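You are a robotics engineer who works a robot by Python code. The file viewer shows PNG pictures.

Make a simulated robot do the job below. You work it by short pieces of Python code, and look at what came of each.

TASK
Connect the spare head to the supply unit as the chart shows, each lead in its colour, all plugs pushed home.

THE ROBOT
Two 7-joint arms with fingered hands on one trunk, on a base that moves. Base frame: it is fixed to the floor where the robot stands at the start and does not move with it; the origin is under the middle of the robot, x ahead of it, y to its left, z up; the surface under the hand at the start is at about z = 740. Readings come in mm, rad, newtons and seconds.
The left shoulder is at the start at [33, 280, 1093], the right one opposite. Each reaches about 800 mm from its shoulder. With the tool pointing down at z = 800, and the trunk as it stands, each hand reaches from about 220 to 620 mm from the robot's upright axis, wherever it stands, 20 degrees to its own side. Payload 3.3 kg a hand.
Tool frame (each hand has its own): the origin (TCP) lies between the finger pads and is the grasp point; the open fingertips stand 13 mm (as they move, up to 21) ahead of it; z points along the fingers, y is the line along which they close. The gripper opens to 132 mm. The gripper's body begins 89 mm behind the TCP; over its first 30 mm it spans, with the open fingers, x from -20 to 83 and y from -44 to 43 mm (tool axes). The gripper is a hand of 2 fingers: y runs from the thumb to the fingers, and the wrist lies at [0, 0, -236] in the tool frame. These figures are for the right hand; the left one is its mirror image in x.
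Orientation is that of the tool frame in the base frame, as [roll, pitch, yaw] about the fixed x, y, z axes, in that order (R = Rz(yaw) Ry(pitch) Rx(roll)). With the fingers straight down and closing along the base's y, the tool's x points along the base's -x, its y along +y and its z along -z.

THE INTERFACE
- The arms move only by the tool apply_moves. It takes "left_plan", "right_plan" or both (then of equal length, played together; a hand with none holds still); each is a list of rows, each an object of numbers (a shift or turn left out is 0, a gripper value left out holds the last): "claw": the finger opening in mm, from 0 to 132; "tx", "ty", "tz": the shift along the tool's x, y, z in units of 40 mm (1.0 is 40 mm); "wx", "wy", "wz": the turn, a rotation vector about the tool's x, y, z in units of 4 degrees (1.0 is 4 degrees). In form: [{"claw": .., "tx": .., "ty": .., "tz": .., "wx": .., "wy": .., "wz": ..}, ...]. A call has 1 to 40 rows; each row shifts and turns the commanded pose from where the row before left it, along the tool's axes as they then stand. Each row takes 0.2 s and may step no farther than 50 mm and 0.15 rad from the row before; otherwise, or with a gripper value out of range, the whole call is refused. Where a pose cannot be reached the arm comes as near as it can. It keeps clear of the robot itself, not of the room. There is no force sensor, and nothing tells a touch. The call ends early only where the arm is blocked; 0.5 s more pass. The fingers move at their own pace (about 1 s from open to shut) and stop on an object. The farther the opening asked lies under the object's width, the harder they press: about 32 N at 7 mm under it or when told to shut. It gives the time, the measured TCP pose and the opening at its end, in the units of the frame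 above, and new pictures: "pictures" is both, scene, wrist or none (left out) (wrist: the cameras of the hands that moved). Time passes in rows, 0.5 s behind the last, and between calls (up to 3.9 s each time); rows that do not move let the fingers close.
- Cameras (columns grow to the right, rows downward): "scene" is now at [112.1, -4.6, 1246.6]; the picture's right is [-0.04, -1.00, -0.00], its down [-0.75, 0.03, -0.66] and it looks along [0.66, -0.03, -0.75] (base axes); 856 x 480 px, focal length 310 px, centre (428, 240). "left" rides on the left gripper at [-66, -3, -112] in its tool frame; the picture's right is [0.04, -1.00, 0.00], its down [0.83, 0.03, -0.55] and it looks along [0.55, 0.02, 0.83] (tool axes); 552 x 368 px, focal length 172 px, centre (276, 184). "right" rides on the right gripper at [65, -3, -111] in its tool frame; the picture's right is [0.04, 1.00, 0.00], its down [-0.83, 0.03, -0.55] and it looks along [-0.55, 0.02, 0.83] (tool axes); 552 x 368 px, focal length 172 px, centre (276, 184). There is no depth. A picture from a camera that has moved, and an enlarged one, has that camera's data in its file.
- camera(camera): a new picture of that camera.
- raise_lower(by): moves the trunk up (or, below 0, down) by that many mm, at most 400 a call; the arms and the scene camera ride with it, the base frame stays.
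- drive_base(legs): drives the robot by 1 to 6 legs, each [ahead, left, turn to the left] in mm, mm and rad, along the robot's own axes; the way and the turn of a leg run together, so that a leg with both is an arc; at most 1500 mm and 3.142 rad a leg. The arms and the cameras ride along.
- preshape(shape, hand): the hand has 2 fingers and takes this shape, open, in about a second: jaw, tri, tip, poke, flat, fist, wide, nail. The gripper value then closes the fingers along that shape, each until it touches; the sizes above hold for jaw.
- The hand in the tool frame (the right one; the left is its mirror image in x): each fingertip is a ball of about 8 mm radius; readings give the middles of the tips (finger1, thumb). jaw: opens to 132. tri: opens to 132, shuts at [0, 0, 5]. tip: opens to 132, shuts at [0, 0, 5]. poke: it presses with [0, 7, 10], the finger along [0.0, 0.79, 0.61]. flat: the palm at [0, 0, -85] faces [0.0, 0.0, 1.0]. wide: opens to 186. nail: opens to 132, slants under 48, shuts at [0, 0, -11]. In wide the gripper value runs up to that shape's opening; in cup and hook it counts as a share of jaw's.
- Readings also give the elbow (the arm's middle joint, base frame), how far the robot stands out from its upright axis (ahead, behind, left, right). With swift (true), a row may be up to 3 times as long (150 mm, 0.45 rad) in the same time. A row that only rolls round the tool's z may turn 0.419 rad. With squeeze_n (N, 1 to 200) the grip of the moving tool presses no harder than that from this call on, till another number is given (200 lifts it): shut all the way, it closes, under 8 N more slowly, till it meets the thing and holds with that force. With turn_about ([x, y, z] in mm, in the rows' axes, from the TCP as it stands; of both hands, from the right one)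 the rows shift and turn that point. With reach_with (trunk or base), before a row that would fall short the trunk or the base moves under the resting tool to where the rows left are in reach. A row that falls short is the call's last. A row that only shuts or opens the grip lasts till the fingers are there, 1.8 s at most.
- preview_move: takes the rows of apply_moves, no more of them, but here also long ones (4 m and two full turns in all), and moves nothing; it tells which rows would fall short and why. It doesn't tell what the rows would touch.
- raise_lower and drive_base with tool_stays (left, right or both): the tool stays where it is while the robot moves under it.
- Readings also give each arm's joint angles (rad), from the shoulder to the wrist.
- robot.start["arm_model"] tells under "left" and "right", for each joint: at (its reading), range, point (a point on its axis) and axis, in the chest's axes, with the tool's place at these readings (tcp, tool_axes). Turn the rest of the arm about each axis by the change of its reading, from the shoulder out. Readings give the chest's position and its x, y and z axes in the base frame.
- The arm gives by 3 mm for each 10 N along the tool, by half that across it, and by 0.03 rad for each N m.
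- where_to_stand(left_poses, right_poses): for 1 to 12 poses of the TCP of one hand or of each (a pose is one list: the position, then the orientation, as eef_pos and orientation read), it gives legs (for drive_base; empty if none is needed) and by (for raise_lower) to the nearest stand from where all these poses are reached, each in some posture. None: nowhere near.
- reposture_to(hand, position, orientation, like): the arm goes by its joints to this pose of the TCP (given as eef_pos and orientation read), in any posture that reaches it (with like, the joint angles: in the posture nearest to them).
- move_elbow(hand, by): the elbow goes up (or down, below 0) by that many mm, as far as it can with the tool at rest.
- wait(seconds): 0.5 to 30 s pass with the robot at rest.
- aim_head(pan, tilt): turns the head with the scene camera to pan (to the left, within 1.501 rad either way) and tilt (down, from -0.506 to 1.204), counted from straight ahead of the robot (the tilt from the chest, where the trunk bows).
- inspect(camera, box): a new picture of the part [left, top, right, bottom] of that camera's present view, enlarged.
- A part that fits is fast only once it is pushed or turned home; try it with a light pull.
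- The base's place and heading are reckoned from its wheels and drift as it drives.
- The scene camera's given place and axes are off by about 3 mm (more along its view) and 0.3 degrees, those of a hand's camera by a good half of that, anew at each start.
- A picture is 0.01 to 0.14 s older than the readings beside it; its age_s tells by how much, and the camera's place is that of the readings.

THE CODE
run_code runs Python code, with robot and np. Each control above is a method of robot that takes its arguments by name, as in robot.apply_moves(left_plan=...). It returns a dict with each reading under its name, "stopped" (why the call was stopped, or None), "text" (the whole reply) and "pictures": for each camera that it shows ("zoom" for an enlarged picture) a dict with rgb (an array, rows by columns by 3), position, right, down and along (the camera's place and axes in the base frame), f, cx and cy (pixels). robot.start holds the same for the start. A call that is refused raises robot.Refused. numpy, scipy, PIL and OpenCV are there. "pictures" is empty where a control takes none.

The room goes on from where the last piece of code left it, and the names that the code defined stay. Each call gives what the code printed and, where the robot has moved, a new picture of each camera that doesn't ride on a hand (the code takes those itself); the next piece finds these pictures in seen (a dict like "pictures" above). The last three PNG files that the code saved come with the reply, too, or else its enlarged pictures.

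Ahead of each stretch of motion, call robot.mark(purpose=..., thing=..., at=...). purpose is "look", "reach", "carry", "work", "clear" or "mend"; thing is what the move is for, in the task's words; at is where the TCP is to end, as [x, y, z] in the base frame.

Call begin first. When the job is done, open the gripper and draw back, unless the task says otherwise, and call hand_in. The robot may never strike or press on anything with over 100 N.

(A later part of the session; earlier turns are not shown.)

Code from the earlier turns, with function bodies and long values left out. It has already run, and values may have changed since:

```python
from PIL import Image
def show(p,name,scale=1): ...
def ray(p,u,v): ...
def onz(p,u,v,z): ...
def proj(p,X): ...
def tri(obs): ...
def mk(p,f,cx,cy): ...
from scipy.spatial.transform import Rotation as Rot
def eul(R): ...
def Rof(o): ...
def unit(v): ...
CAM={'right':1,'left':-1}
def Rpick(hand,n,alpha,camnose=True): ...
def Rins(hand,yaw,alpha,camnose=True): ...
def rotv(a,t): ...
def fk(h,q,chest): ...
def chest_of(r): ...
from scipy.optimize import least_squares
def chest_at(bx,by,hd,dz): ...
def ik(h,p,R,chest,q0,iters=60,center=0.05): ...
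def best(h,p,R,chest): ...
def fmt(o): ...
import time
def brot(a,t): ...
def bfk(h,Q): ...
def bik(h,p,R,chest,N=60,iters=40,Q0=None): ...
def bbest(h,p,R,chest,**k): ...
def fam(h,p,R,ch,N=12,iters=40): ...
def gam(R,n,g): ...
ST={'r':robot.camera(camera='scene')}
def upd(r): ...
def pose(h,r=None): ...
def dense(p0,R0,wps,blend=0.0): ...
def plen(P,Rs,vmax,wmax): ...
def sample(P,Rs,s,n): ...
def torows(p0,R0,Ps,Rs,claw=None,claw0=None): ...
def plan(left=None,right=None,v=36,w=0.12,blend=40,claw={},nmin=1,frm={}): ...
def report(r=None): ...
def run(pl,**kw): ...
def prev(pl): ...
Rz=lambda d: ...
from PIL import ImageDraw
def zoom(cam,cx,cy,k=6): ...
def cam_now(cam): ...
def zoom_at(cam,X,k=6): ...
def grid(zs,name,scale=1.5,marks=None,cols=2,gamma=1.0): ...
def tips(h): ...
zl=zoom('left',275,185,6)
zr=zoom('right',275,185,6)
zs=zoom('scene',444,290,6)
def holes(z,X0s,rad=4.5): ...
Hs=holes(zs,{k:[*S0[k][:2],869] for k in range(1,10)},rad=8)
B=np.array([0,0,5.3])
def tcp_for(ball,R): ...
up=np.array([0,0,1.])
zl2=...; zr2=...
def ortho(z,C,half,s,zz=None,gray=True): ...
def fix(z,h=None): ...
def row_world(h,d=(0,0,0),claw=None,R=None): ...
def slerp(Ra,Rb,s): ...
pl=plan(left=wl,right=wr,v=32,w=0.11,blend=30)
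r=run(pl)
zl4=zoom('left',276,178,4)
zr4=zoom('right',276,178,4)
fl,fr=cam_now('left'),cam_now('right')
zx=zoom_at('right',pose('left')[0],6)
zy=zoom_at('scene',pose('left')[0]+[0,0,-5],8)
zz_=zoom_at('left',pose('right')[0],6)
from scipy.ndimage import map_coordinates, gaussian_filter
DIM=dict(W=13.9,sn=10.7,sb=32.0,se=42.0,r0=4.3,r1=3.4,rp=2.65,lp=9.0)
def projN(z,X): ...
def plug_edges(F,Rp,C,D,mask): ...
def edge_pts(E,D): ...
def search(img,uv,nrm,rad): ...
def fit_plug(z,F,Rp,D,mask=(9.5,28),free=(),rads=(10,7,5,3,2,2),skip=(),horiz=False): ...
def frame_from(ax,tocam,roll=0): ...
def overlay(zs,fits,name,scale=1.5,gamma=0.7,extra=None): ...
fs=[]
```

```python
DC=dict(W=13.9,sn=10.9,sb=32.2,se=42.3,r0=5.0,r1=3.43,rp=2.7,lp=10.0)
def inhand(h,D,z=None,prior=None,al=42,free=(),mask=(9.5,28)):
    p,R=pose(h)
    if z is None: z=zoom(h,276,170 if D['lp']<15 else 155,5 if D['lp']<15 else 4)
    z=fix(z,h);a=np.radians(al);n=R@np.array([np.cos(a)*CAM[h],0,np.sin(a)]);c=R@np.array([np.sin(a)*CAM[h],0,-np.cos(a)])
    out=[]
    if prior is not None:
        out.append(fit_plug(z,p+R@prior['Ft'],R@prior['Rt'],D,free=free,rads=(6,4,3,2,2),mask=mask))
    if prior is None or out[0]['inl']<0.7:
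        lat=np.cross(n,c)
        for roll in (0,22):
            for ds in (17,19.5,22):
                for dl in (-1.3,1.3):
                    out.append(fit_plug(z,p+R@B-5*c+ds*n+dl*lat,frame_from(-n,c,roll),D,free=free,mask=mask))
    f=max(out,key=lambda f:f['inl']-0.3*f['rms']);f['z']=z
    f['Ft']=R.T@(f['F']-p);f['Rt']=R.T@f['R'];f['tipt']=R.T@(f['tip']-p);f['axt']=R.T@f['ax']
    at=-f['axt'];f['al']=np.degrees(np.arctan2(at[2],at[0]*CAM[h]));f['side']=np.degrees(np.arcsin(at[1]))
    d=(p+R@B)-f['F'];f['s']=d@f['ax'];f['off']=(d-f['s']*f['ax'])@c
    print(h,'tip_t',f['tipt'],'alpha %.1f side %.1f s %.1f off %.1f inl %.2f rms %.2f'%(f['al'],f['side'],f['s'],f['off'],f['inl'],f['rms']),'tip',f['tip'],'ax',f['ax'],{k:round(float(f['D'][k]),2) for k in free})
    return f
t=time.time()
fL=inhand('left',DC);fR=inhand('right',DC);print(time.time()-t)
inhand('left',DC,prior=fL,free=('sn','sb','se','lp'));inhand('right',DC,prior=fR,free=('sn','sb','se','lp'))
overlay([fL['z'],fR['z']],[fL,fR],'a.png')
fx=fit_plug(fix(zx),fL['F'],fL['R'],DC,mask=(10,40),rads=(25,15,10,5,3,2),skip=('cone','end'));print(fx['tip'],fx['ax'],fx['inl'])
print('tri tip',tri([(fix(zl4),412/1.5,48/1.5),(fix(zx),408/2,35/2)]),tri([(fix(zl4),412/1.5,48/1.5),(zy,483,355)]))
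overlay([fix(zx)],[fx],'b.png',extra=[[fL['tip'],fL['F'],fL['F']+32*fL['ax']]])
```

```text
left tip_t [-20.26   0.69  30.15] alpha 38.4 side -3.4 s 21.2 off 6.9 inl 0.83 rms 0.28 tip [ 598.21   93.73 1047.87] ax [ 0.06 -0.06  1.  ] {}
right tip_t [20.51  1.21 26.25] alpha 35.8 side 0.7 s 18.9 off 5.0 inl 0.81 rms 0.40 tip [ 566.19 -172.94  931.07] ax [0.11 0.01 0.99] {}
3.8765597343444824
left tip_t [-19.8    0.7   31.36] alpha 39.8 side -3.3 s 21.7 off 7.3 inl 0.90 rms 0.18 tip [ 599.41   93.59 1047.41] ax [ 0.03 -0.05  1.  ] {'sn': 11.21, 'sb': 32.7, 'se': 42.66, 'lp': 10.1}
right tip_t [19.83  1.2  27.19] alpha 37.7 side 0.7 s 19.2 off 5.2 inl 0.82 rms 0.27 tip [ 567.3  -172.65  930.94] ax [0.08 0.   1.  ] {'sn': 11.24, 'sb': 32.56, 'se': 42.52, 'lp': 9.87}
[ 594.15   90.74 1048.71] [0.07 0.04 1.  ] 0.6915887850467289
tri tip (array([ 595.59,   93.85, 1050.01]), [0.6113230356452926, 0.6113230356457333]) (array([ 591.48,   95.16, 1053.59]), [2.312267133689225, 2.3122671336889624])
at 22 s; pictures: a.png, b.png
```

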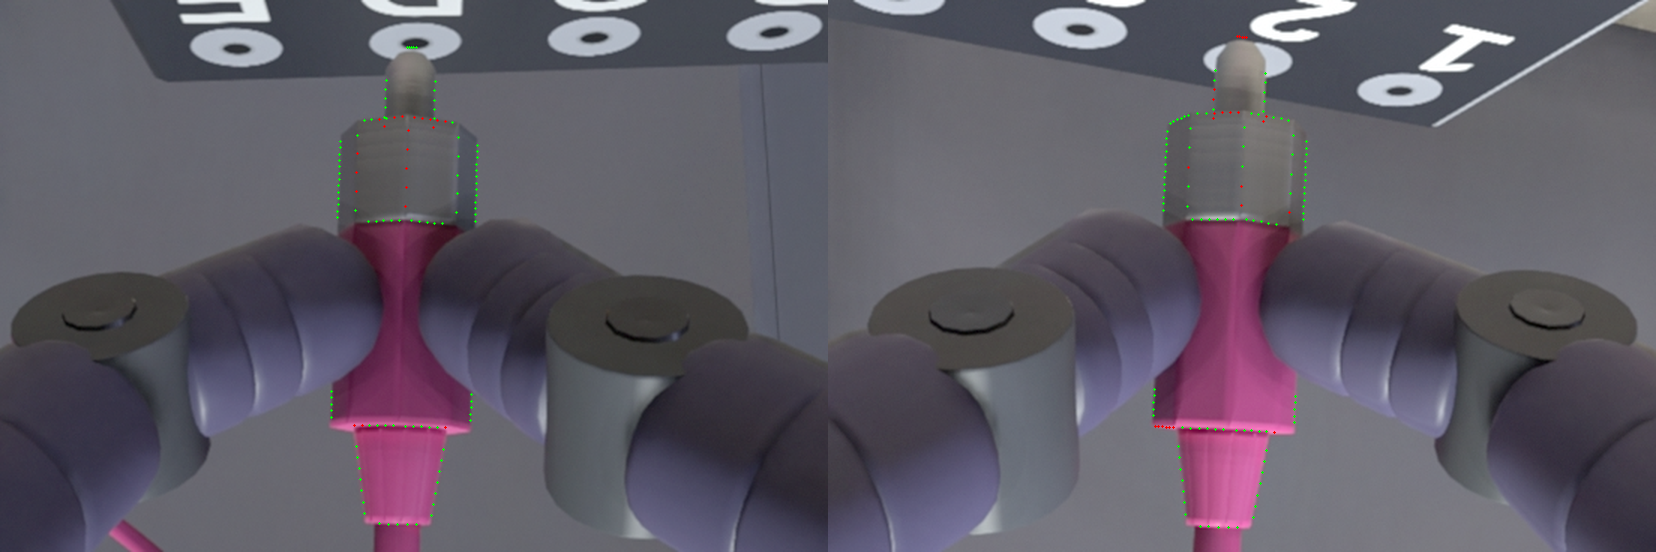

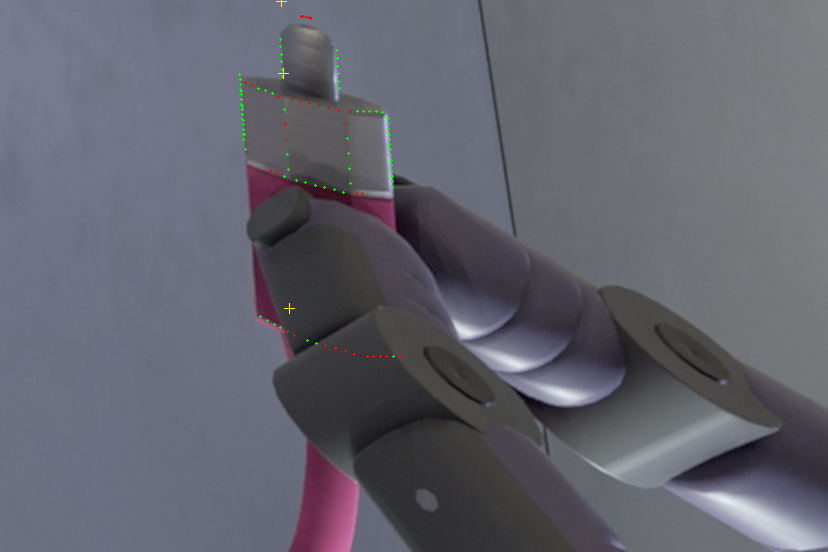

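```python
DC.update(sn=11.2,sb=32.6,se=42.6,lp=9.7)
PAT={**{k:(i,0) for i,k in enumerate('ABCDE')},**{k:(i+0.5,1) for i,k in enumerate('FGHJ')},**{k:(k-1,0) for k in range(1,6)},**{k:(k-6+0.5,1) for k in range(6,10)}}
HEAD=list('ABCDEFGHJ');SUP=list(range(1,10))
def sock(U,k):
    th=U['th'];u=np.array([np.sin(th),-np.cos(th),0]);v=np.array([-np.cos(th),-np.sin(th),0])
    return U['o']+u*PAT[k][0]*U['P']+v*PAT[k][1]*U['P']*U.get('rr',1.505)
def hole_px(z,U,keys,rad=6,minsc=40):
    H=holes(z,{k:sock(U,k) for k in keys},rad=rad)
    return {k:proj(z,X) for k,(X,sc,dm) in H.items() if sc>minsc and 5<dm<8.6},H
def fit_unit(obs,U,freeP=False,fixz=False):
    def mkU(x): return dict(U,o=U['o']+np.array([x[0],x[1],0 if fixz else x[2]]),th=U['th']+x[3]/100,P=U['P']+(x[4] if freeP else 0))
    def res(x):
        V=mkU(x);return np.r_[np.concatenate([(proj(z,sock(V,k))-uv)*np.linalg.norm(sock(V,k)-z['position'])/z['f'] for z,px in obs for k,uv in px.items()]),x*1e-3]
    s=least_squares(res,np.zeros(5),loss='soft_l1',f_scale=0.3);return mkU(s.x),np.sqrt((s.fun**2).mean())
US=dict(o=Hs[1][0].copy(),th=np.radians(-6.18),P=40.49)
sc_h=zoom('scene',278,222,6)
pts={'C':None}
UH=dict(o=np.array([753.,204,990]),th=np.radians(-6.18),P=40.49)
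lh=fix(zoom('left',302,126,4));rs=fix(zoom('right',262,122,3.5))
overlay([lh,rs],[None,None],'a.png',extra=[[sock(UH,k) for k in HEAD],[sock(US,k) for k in SUP]],gamma=0.9)
overlay([sc_h],[None],'b.png',extra=[[sock(UH,k) for k in HEAD]],scale=1,gamma=0.9)
```

```text
at 22 s; pictures: a.png, b.png
```

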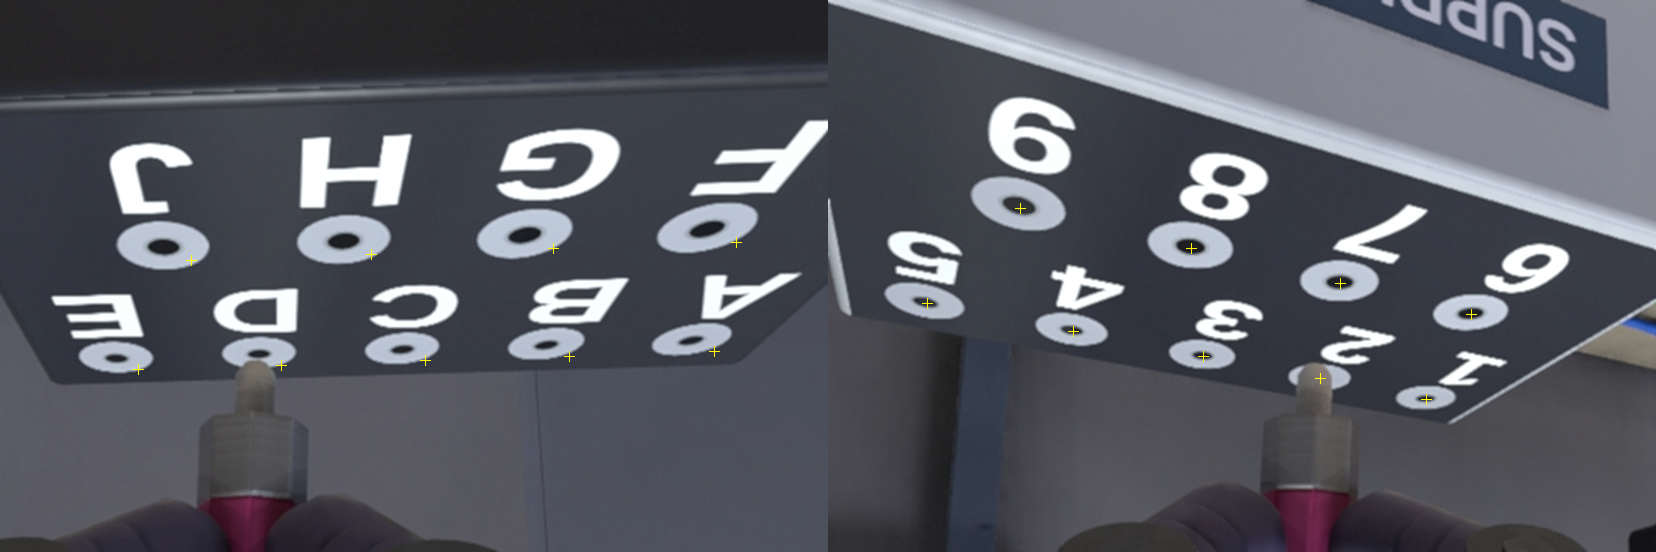

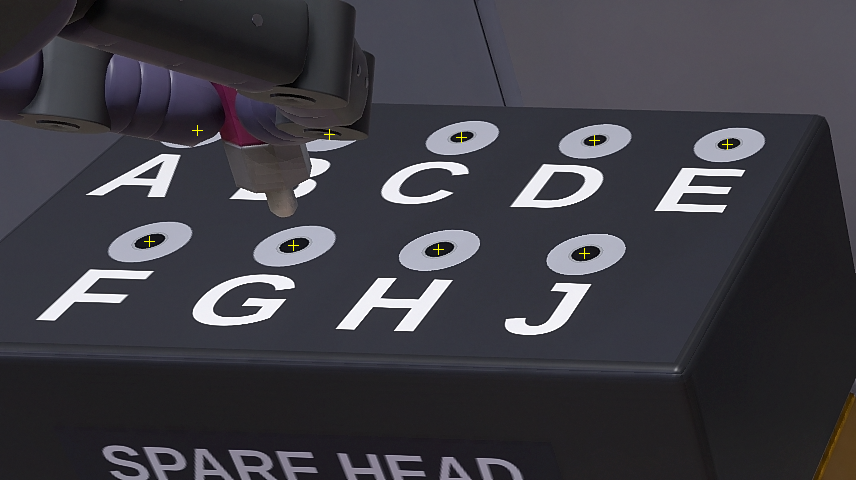

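```python
def locate(z,U,keys,init=None,verbose=True,**kw):
    V=U
    if init:
        V,_=fit_unit([(z,init)],U,fixz=len(init)<3)
    for rad in (6,3):
        px,H=hole_px(z,V,keys,rad=rad)
        if len(px)==0: print('no holes');return V,px
        V,rms=fit_unit([(z,px)],V,fixz=len(px)<3,**kw)
    if verbose:print('holes',list(px),'o',V['o'],'th %.2f rms %.3f'%(np.degrees(V['th']),rms))
    return V,px
UHs,pxHs=locate(sc_h,UH,list('CDEFGHJ'))
UHl,pxHl=locate(lh,UH,HEAD,init={'E':np.array([116,357])/1.5,'A':np.array([691,340])/1.5,'J':np.array([163,246])/1.5,'F':np.array([707,229])/1.5})
USr,pxSr=locate(rs,US,[1,3,4,5,6,7,8,9])
USs,pxSs=locate(zs,US,SUP)
print(fit_unit([(sc_h,pxHs),(lh,pxHl)],UH,freeP=True));print(fit_unit([(zs,pxSs),(rs,pxSr)],US,freeP=True))
fL=inhand('left',DC,prior=fL);fR=inhand('right',DC,prior=fR)
```

```text
holes ['C', 'D', 'E', 'F', 'G', 'H', 'J'] o [752.27 203.44 990.46] th -6.14 rms 0.036
holes ['A', 'B', 'C', 'D', 'E', 'F', 'G', 'H', 'J'] o [752.54 197.77 986.54] th -6.25 rms 0.045
holes [1, 3, 4, 5, 6, 7, 8, 9] o [719.66 -88.7  868.98] th -6.32 rms 0.028
holes [1, 2, 3, 4, 5, 6, 7, 8, 9] o [720.15 -88.23 868.98] th -6.21 rms 0.019
({'o': array([738.27, 193.72, 992.92]), 'th': np.float64(-0.10952897790901649), 'P': np.float64(38.58347366090045)}, np.float64(2.098397461326724))
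({'o': array([721.12, -88.11, 868.27]), 'th': np.float64(-0.10905953645929949), 'P': np.float64(40.64214658112472)}, np.float64(0.09126253154240133))
left tip_t [-19.94   0.7   30.61] alpha 38.6 side -3.4 s 21.6 off 7.3 inl 0.88 rms 0.26 tip [ 598.76   93.66 1047.81] ax [ 0.05 -0.06  1.  ] {}
right tip_t [19.83  1.19 27.09] alpha 36.9 side 0.7 s 19.2 off 5.5 inl 0.87 rms 0.35 tip [ 567.23 -172.67  931.01] ax [0.1  0.01 1.  ] {}
at 22 s; pictures: 098_zoom.png, 099_zoom.png
```

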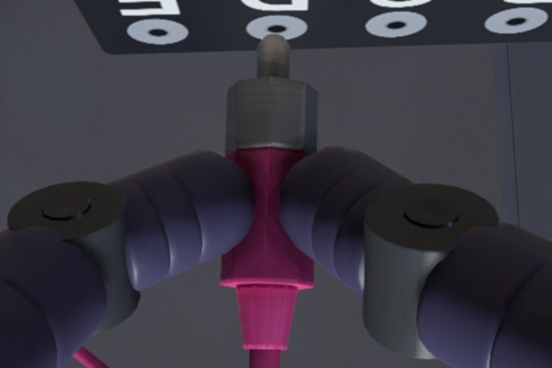

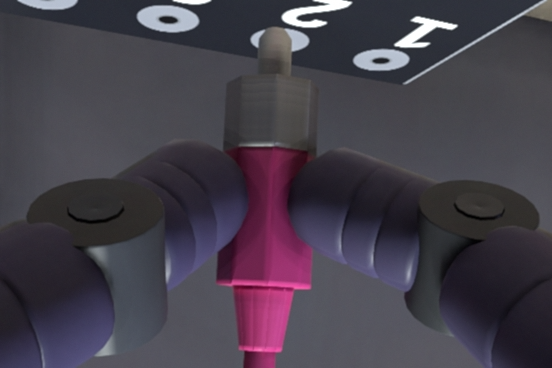

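```python
def upright(h,f,yaw):
    R=Rins(h,yaw,f['al']);a=R@f['axt'];w=np.cross(a,up);s=np.linalg.norm(w)
    return (rotv(w/s,np.arcsin(min(s,1))) if s>1e-9 else np.eye(3))@R
def over(h,f,X,hgt,yaw):
    R=upright(h,f,yaw);return np.array(X)+up*hgt-R@f['tipt'],R
U={'left':UHl,'right':USr};K={'left':'D','right':2};YAW={'left':-6,'right':15};FIT={'left':fL,'right':fR}
def wp_over(h,hgt): return over(h,FIT[h],sock(U[h],K[h]),hgt,YAW[h])
pl=plan(left=[wp_over('left',28),wp_over('left',8)],right=[wp_over('right',28),wp_over('right',8)],v=26,blend=24)
r=prev(pl)
def check(h,D,keys=None,k=5,prior=True):
    f=inhand(h,D,prior=FIT[h] if prior else None);FIT[h]=f
    X=sock(U[h],K[h]);p=cam_now(h);u,v=proj(p,X)
    z=fix(zoom(h,u,v-12,2.2))
    V,px=locate(z,U[h],keys or (HEAD if K[h] in HEAD else SUP));U[h]=V
    X=sock(V,K[h]);d=f['tip']-X
    print(h,'tip minus hole',d,'tilt deg',np.degrees(f['ax'][:2]))
    return f,z,d
if 'short' not in r['text']:
    robot.mark(purpose='carry',thing='pink cable',at=wp_over('right',8)[0].tolist())
    r=run(pl)
    fL,zL,dL=check('left',DC);fR,zR,dR=check('right',DC)
    overlay([zL,zR],[None,None],'a.png',extra=[[sock(U['left'],k) for k in HEAD],[sock(U['right'],k) for k in SUP]],gamma=0.9)
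    zL6=fix(zoom_at('left',FIT['left']['tip'],6));zR6=fix(zoom_at('right',FIT['right']['tip'],6))
    overlay([zL6,zR6],[None,None],'b.png',extra=[[FIT[h]['tip'],sock(U[h],K[h])] for h in ('left','right')],gamma=0.9)
    sL=zoom_at('scene',sock(UHs,'D'),8);sR=zoom_at('scene',sock(USs,2),8);grid([sL,sR],'c.png',gamma=0.8)
```

```text
{'left_plan': 9, 'right_plan': 9} every row is in reach
left fingertips at the last pose, as now bent (base frame): [[730.0, 70.0, 1027.0], [732.0, 89.0, 1027.0]]
right fingertips at the last pose, as now bent (base frame): [[706.0, -121.0, 907.0], [712.0, -143.0, 907.0]]
left [729.9, 80.6, 1030.0] [3.046, -0.894, -0.028] w 9.2 q [2.38, 0.57, -2.1, 1.83, -0.97, -0.26, 1.25] elb [395.4, 291.3, 1259.7]
right [704.4, -131.1, 910.0] [-3.122, 0.927, -2.868] w 9.2 q [2.0, -0.07, -2.05, 1.45, -0.75, -0.45, 1.16] elb [397.8, -365.0, 1183.8]
t 24.8 base [119.5, -98.3, -0.105] chest [137.6, -99.2, 1093.4] stopped None
["left joints allow a turn about the tool's z of: [4.363, -1.92]", "right joints allow a turn about the tool's z of: [4.189, -1.222]"]
left tip_t [-18.77   2.28  30.07] alpha 39.8 side -3.5 s 20.4 off 7.0 inl 0.91 rms 0.20 tip [741.16  75.15 996.76] ax [-0.02  0.    1.  ] {}
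holes ['B', 'C', 'D', 'E', 'G', 'H', 'J'] o [751.79 196.2  989.65] th -6.43 rms 0.091
left tip minus hole [ 2.96 -0.35  7.11] tilt deg [-1.16  0.07]
right tip_t [20.12  1.07 27.57] alpha 36.9 side 0.5 s 19.8 off 5.7 inl 0.89 rms 0.28 tip [ 713.87 -127.89  877.35] ax [-0.  0.  1.] {}
holes [1, 2, 3, 4, 6, 7] o [716.24 -88.79 869.94] th -6.43 rms 0.143
right tip minus hole [2.16 1.13 7.4 ] tilt deg [-0.03  0.21]
at 25 s; pictures: scene, a.png, b.png, c.png
```

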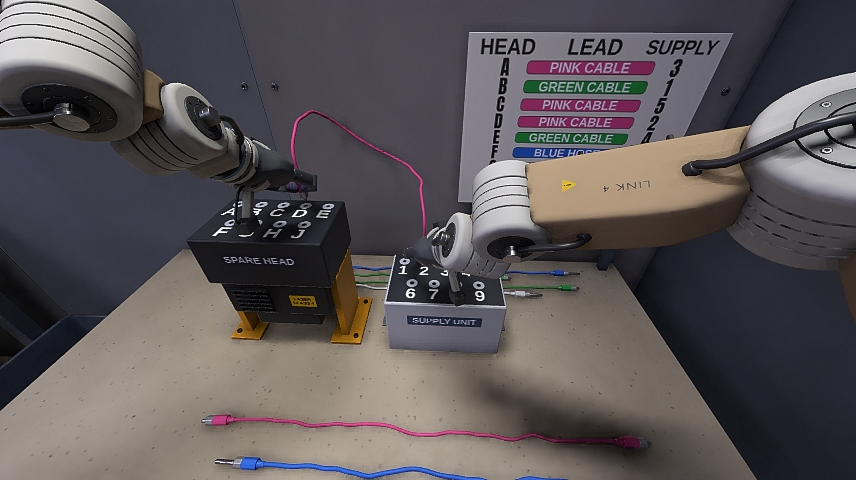

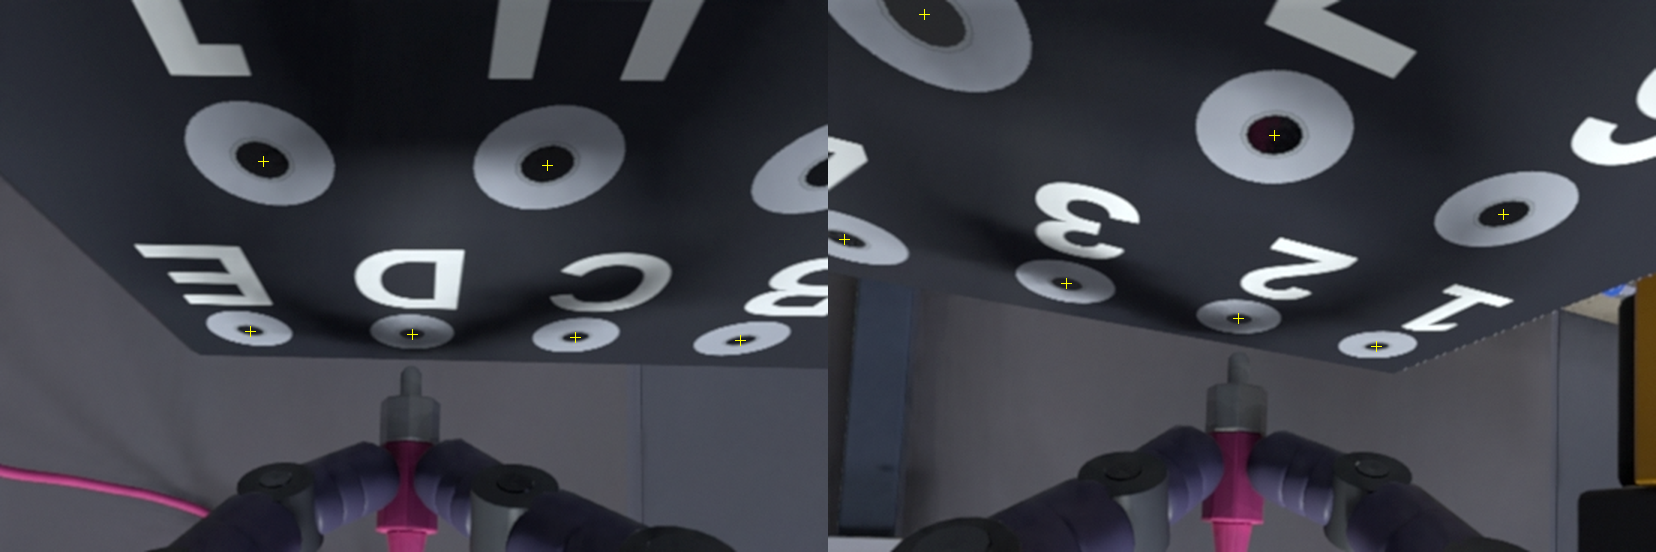

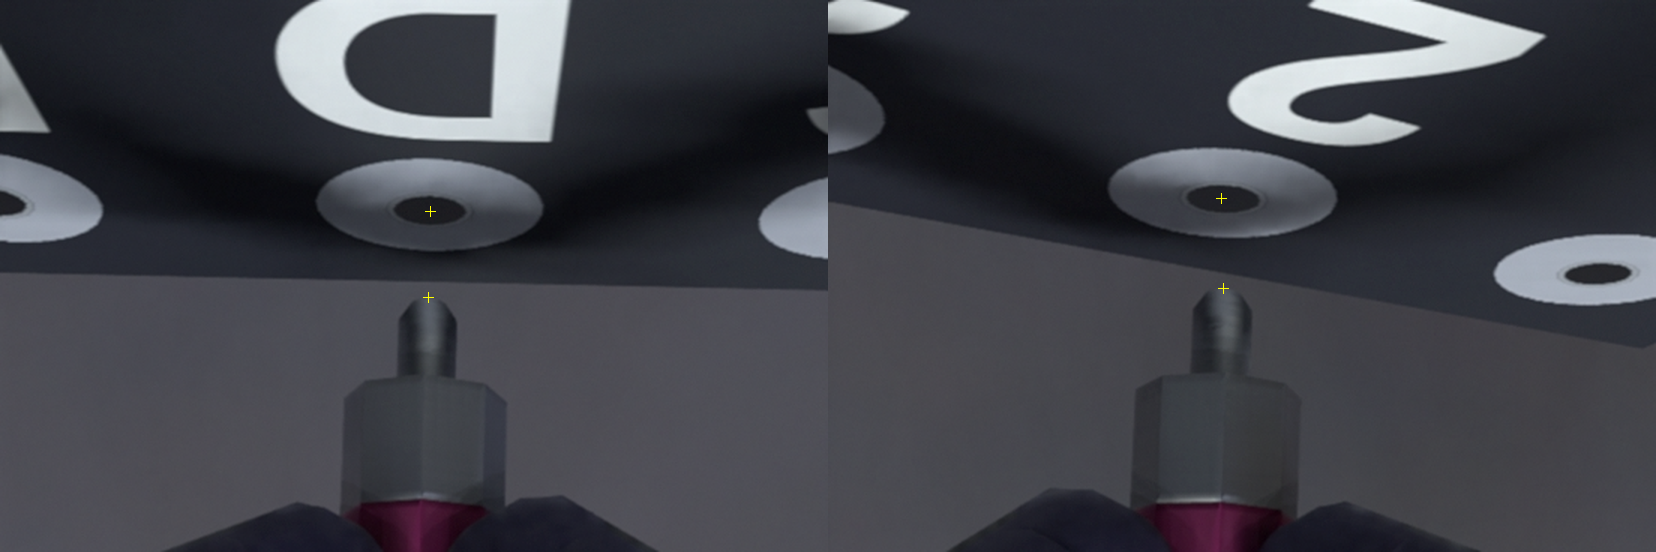

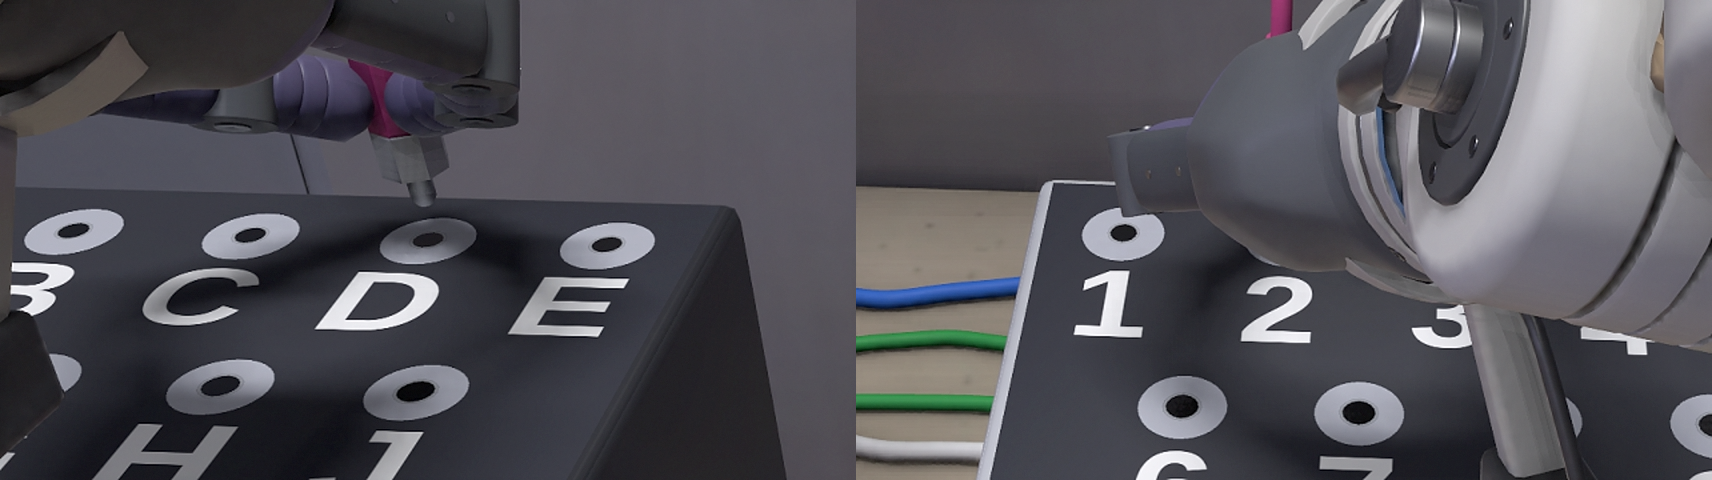

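```python
def shifted(z,dX):
    q=dict(z);q['position']=z['position']+dX;return q
V,px=locate(sL,UHs,list('BCDEHJ'))
dX=sock(U['left'],'D')-sock(V,'D');sL2=shifted(sL,dX)
f=FIT['left']
fs_=fit_plug(sL2,f['F']-[2,0,0],f['R'],DC,mask=(10,40),rads=(8,6,4,3,2,2),skip=('cone','end'))
print(fs_['tip'],fs_['inl'],fs_['ax'],proj(sL2,fs_['tip']),proj(sL2,fs_['F']))
for nm in ('tip','F'):
    X,e=tri([(f['z'],*proj(f['z'],f[nm])),(sL2,*proj(sL2,fs_[nm]))]);print(nm,X-sock(U['left'],'D'),e,'scale',np.linalg.norm(X-f['z']['position'])/np.linalg.norm(f[nm]-f['z']['position']))
q=dict(sL2);q['rgb']=sL2['rgb'][100:280,300:560];q['cx']-=300;q['cy']-=100;g=dict(fs_);g['uv']=fs_['uv']-[300,100]
overlay([q],[g],'a.png',scale=4,extra=[[f['tip'],f['F'],sock(U['left'],'D')]])
```

```text
holes ['B', 'C', 'D', 'E', 'H', 'J'] o [752.04 203.25 990.67] th -6.17 rms 0.050
[735.65  73.75 999.45] 0.5420560747663551 [-0.01 -0.03  1.  ] [423.05 206.51] [413.87 167.28]
tip [ 1.57 -0.15  7.61] [0.012971219886195226, 0.012971219886221255] scale 0.9898934128493215
F [ 2.05 -0.21 17.06] [0.05830022825618621, 0.05830022825625974] scale 0.9946794115657773
at 25 s; pictures: a.png
```

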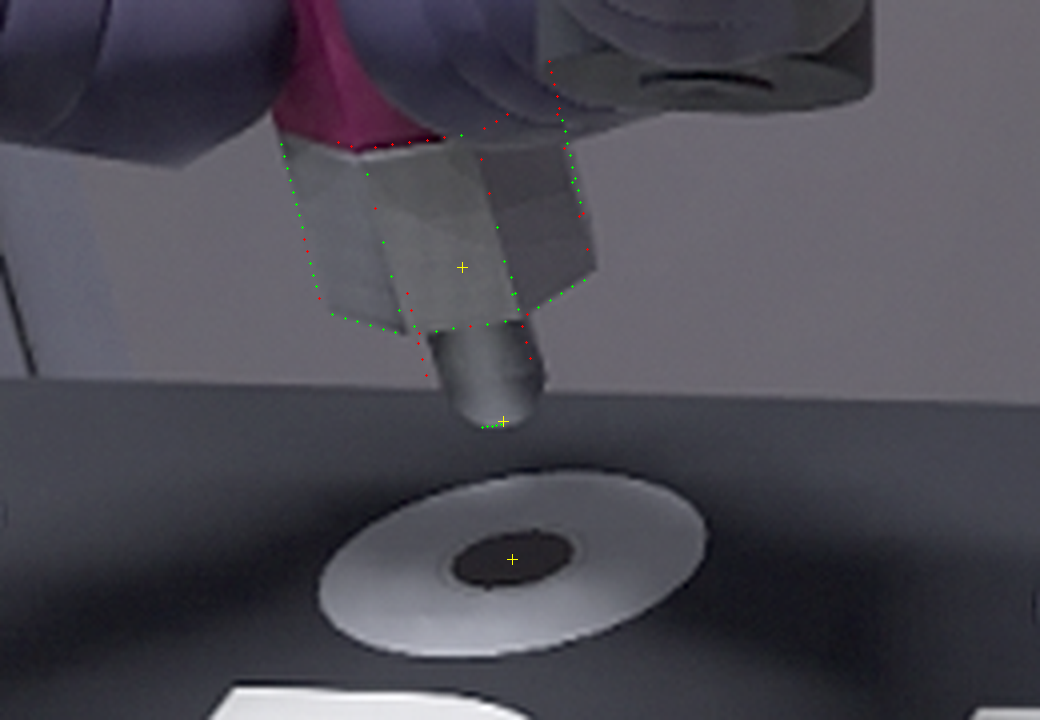

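```python
def rows_world(h,steps,claws=None):
    R=pose(h)[1];return [row_world(h,d,R=R,claw=None if claws is None else claws[i]) for i,d in enumerate(steps)]
robot.mark(purpose='work',thing='pink cable',at=(pose('right')[0]-[2,1,17]).tolist())
r=run(dict(left_plan=rows_world('left',[(-2.0,0.2,-2.8),(-0.7,0.1,-2.8)]),right_plan=rows_world('right',[(-1.4,-0.8,-3),(-0.5,-0.3,-3)])))
def look2(hs=('left','right'),D=None,name='a.png',k=6):
    out={}
    for h in hs: out[h]=check(h,D or DC)[2]
    zz=[fix(zoom_at(h,FIT[h]['F'] if FIT[h]['D']['lp']<15 else FIT[h]['tip']*0.7+FIT[h]['F']*0.3,k)) for h in hs]
    overlay(zz,[None]*len(hs),name,extra=[[FIT[h]['tip'],sock(U[h],K[h])] for h in hs],gamma=0.7,scale=1.25)
    return out
d=look2()
```

```text
left [726.1, 82.1, 1024.2] [3.046, -0.894, -0.028] w 9.5 q [2.38, 0.58, -2.1, 1.85, -0.97, -0.28, 1.26] elb [396.6, 289.6, 1254.4]
right [703.5, -133.8, 903.2] [-3.123, 0.928, -2.867] w 9.2 q [1.99, -0.07, -2.06, 1.46, -0.75, -0.47, 1.16] elb [401.4, -367.6, 1181.2]
t 25.7 base [119.5, -98.3, -0.105] chest [137.7, -99.2, 1093.3] stopped None
["left joints allow a turn about the tool's z of: [4.363, -1.92]", "right joints allow a turn about the tool's z of: [4.363, -1.222]"]
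left tip_t [-17.68   2.12  30.66] alpha 40.0 side -3.5 s 20.0 off 8.1 inl 0.89 rms 0.18 tip [738.52  76.72 991.43] ax [-0.02  0.    1.  ] {}
holes ['B', 'C', 'E', 'G', 'H', 'J'] o [750.97 197.38 989.65] th -6.35 rms 0.071
left tip minus hole [0.97 0.06 1.78] tilt deg [-1.31  0.08]
right tip_t [20.33  1.37 28.52] alpha 36.2 side 0.4 s 20.4 off 6.7 inl 0.89 rms 0.30 tip [ 713.53 -130.11  869.82] ax [0.01 0.01 1.  ] {}
holes [1, 3, 4, 6, 7, 8] o [717.81 -89.34 868.72] th -6.42 rms 0.157
right tip minus hole [ 0.24 -0.53  1.1 ] tilt deg [0.58 0.41]
at 26 s; pictures: scene, a.png
```

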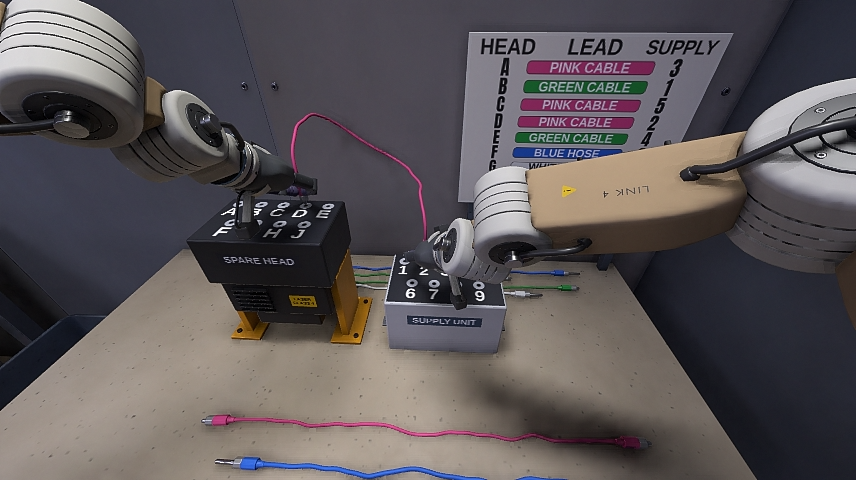

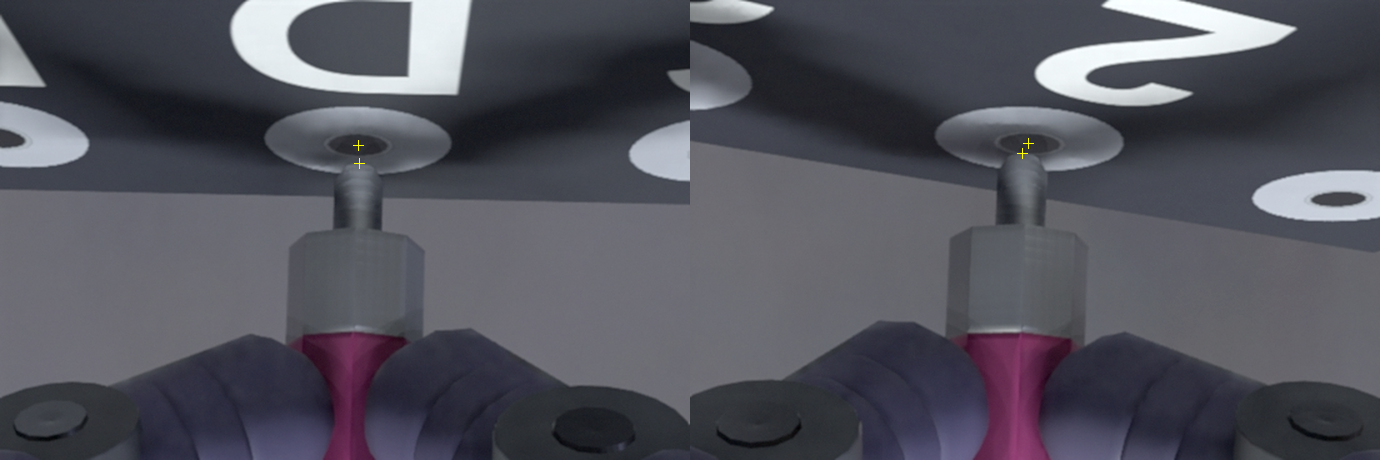

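```python
r=run(dict(left_plan=rows_world('left',[(-0.7,0,-2.5),(0,0,-3.5),(0,0,-3.5),(0,0,-3.3)]),right_plan=rows_world('right',[(-0.2,0.5,-2),(0,0,-3.4),(0,0,-3.4),(0,0,-3.3)])))
d=look2()
```

```text
left [724.0, 81.1, 1015.1] [3.043, -0.901, -0.024] w 9.6 q [2.35, 0.58, -2.1, 1.86, -0.96, -0.31, 1.27] elb [398.1, 295.4, 1253.3]
right [703.2, -132.6, 895.6] [-3.124, 0.933, -2.868] w 9.9 q [1.96, -0.07, -2.07, 1.45, -0.73, -0.49, 1.15] elb [402.3, -367.4, 1173.6]
t 26.9 base [119.5, -98.3, -0.105] chest [134.7, -99.9, 1093.1] stopped None
["left joints allow a turn about the tool's z of: [4.363, -1.745]", "right joints allow a turn about the tool's z of: [4.363, -1.047]"]
left tip_t [-15.52   1.61  29.98] alpha 42.8 side -5.0 s 18.2 off 7.5 inl 0.79 rms 0.30 tip [737.51  76.22 984.51] ax [-0.08 -0.02  1.  ] {}
holes ['B', 'C', 'E', 'G', 'H', 'J'] o [751.06 196.93 989.43] th -6.32 rms 0.044
left tip minus hole [-0.17  0.02 -4.92] tilt deg [-4.7  -1.06]
right tip_t [18.85 -0.3  27.58] alpha 37.5 side 0.1 s 18.8 off 6.2 inl 0.83 rms 0.33 tip [ 713.93 -130.4   864.04] ax [-0.02  0.    1.  ] {}
holes [1, 3, 4, 6, 7, 8] o [718.46 -90.3  869.17] th -6.50 rms 0.149
right tip minus hole [ 0.05  0.13 -5.13] tilt deg [-1.09  0.23]
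at 27 s; pictures: scene, a.png
```

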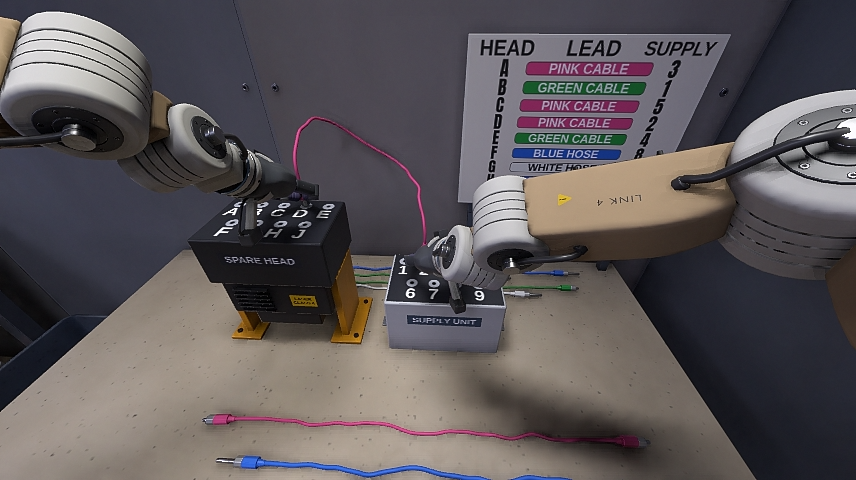

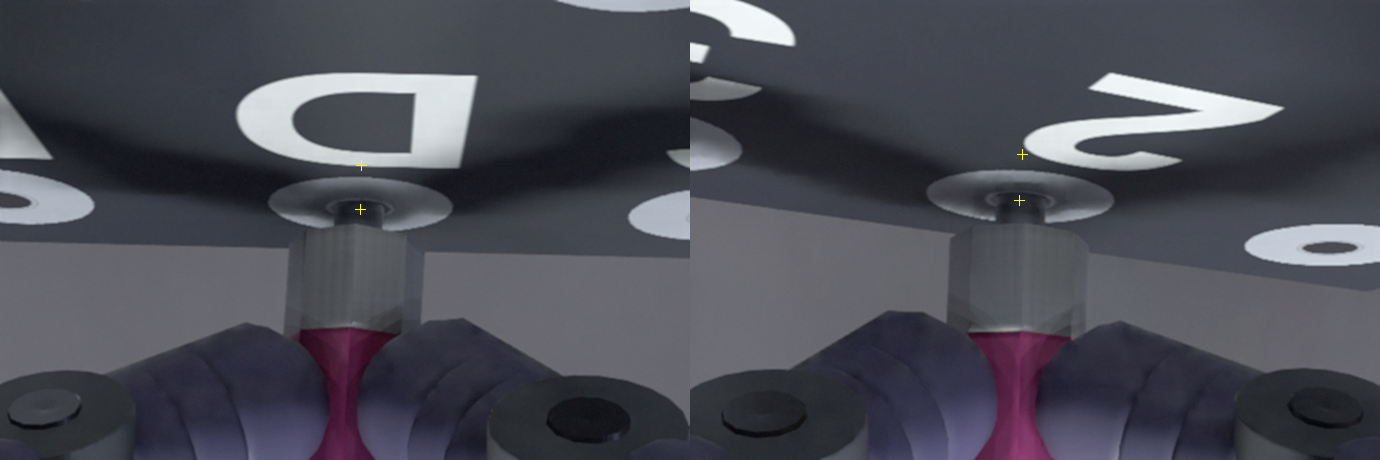

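```python
r=run(dict(left_plan=rows_world('left',[(1.3,0.2,-2.5),(0.9,0,-2.5)]),right_plan=rows_world('right',[(0.6,0.15,-2.5),(0.5,0.1,-2.5)])))
d=look2()
```

```text
left [726.3, 81.4, 1012.8] [3.043, -0.901, -0.024] w 10.0 q [2.35, 0.58, -2.13, 1.86, -0.93, -0.31, 1.26] elb [400.9, 289.7, 1249.8]
right [700.2, -131.5, 888.8] [-3.124, 0.927, -2.867] w 7.5 q [1.95, -0.08, -2.08, 1.45, -0.72, -0.49, 1.14] elb [402.9, -365.5, 1168.2]
t 27.8 base [119.4, -98.3, -0.105] chest [134.4, -100.8, 1093.3] stopped None
["left joints allow a turn about the tool's z of: [4.363, -1.92]", "right joints allow a turn about the tool's z of: [4.189, -1.047]"]
left tip_t [-19.76   0.65  29.67] alpha 39.5 side -4.2 s 20.9 off 6.2 inl 0.78 rms 0.28 tip [737.04  77.57 979.02] ax [-0.02 -0.01  1.  ] {}
holes ['B', 'C', 'E', 'G', 'H', 'J'] o [750.01 198.32 988.91] th -6.30 rms 0.051
left tip minus hole [ 0.37 -0.02 -9.89] tilt deg [-1.3  -0.59]
right tip_t [14.55 -1.05 34.46] alpha 30.9 side 0.8 s 17.7 off 17.2 inl 0.29 rms 0.27 tip [ 718.75 -127.99  856.49] ax [0.1  0.02 0.99] {}
holes [1, 3, 4, 6, 7] o [717.48 -89.38 869.58] th -6.38 rms 0.045
right tip minus hole [  5.77   1.63 -13.08] tilt deg [5.82 1.38]
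at 28 s; pictures: scene, a.png
```

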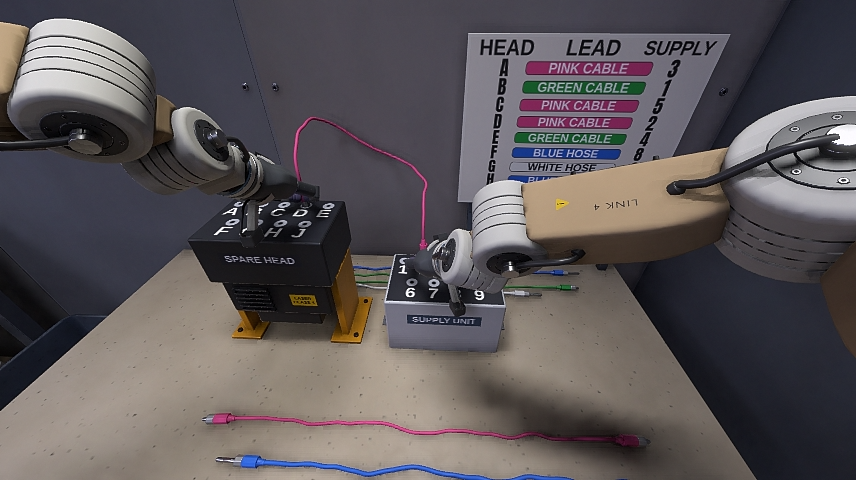

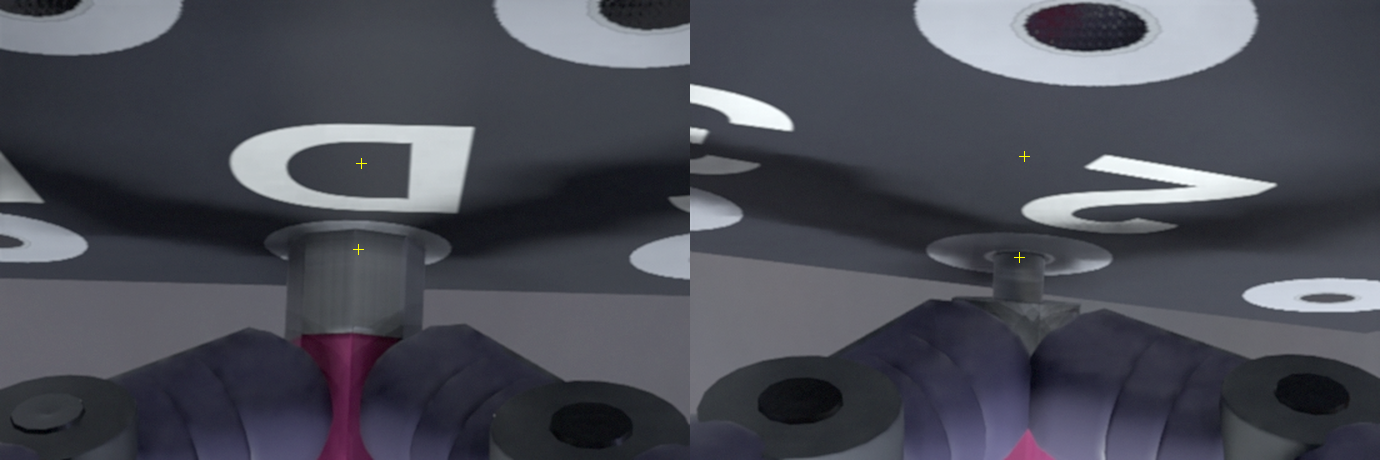

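```python
print(ST['r']['right_fingertips'],ST['r']['left_fingertips'])
z1=fix(zoom('right',276,180,4));z2=zoom_at('scene',sock(USs,2)+[0,0,30],8)
p=cam_now('left');print(proj(p,sock(USs,2)))
grid([z1],'a.png',gamma=0.6,scale=1.6);grid([z2],'b.png',gamma=0.7,marks=[[sock(USs,2)+[0,0,s] for s in (0,5,37,47)]])
grid([p,cam_now('right')],'c.png',gamma=0.7,scale=1.3)
```

```text
[[-0.4, 7.1, 3.3], [-0.5, -7.2, 2.6]] [[0.1, 11.7, 4.6], [-0.1, -7.7, 1.8]]
[53.32 17.5 ]
at 28 s; pictures: a.png, b.png, c.png
```

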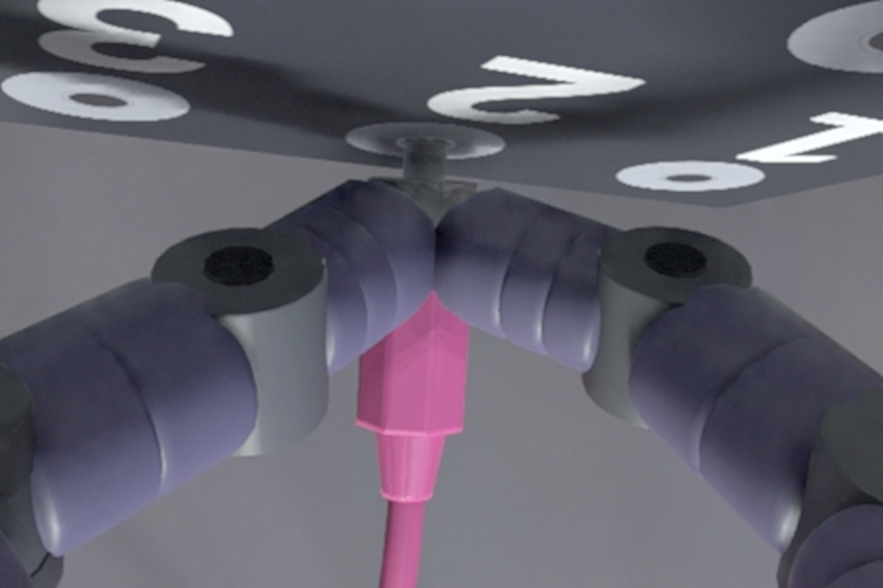

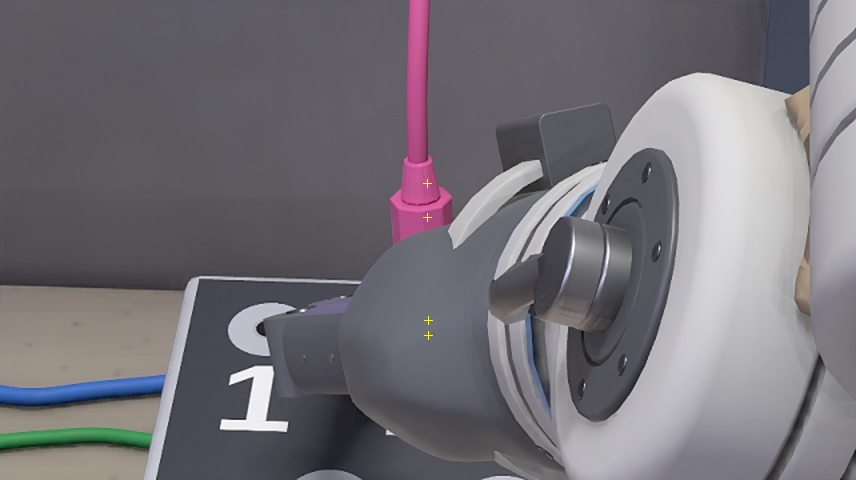

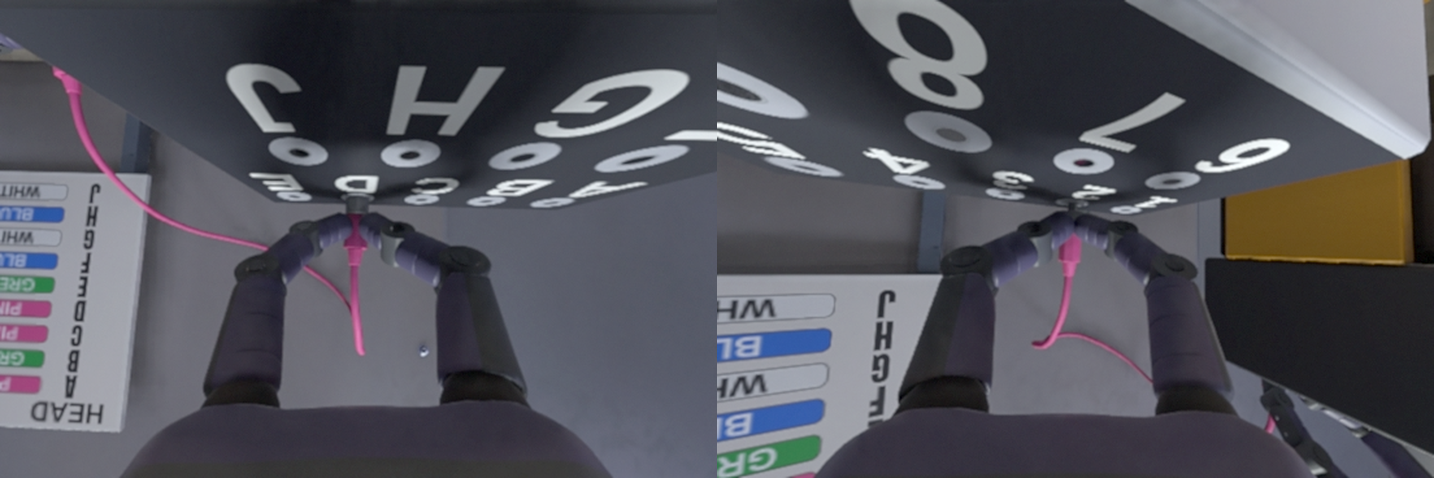

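```python
X2=sock(U['right'],2);z2s=shifted(z2,X2-sock(USs,2))
E_,e=tri([(z1,406/1.6,496/1.6),(z2s,418,161)]);print('relief end',E_-X2,e)
B_,e=tri([(z1,410.5/1.6,426/1.6),(z2s,421.5,200)]);print('body rear',B_-X2,e)
c=z1['position']-X2
for tilt in (5,12):
    ax=unit([np.sin(np.radians(tilt)),-0.05,1]);f=fit_plug(z1,E_-42.6*ax,frame_from(ax,c,10),DC,mask=(-1,19),skip=('tip',),rads=(8,6,4,3,2,2));print(f['F']-X2,f['tip']-X2,np.degrees(f['ax']),f['inl'])
overlay([z1],[f],'a.png',scale=1.6,gamma=0.6)
p,R=pose('right');print('ball mid',p+R@[0,0,3.5]-X2, 'cam',c)
```

```text
relief end [10.29  1.98 46.24] [0.1689308171276057, 0.16893081712771946]
body rear [ 7.31  1.37 36.65] [0.1970913423739393, 0.197091342373812]
[6.05 1.55 3.94] [ 5.05  1.37 -5.71] [ 5.9   1.09 56.98] 0.671875
[6.01 1.96 3.96] [ 5.08  1.92 -5.69] [ 5.47  0.25 57.03] 0.5658914728682171
ball mid [-10.07  -1.18  17.12] cam [-135.07  -36.24   30.77]
at 28 s; pictures: a.png
```

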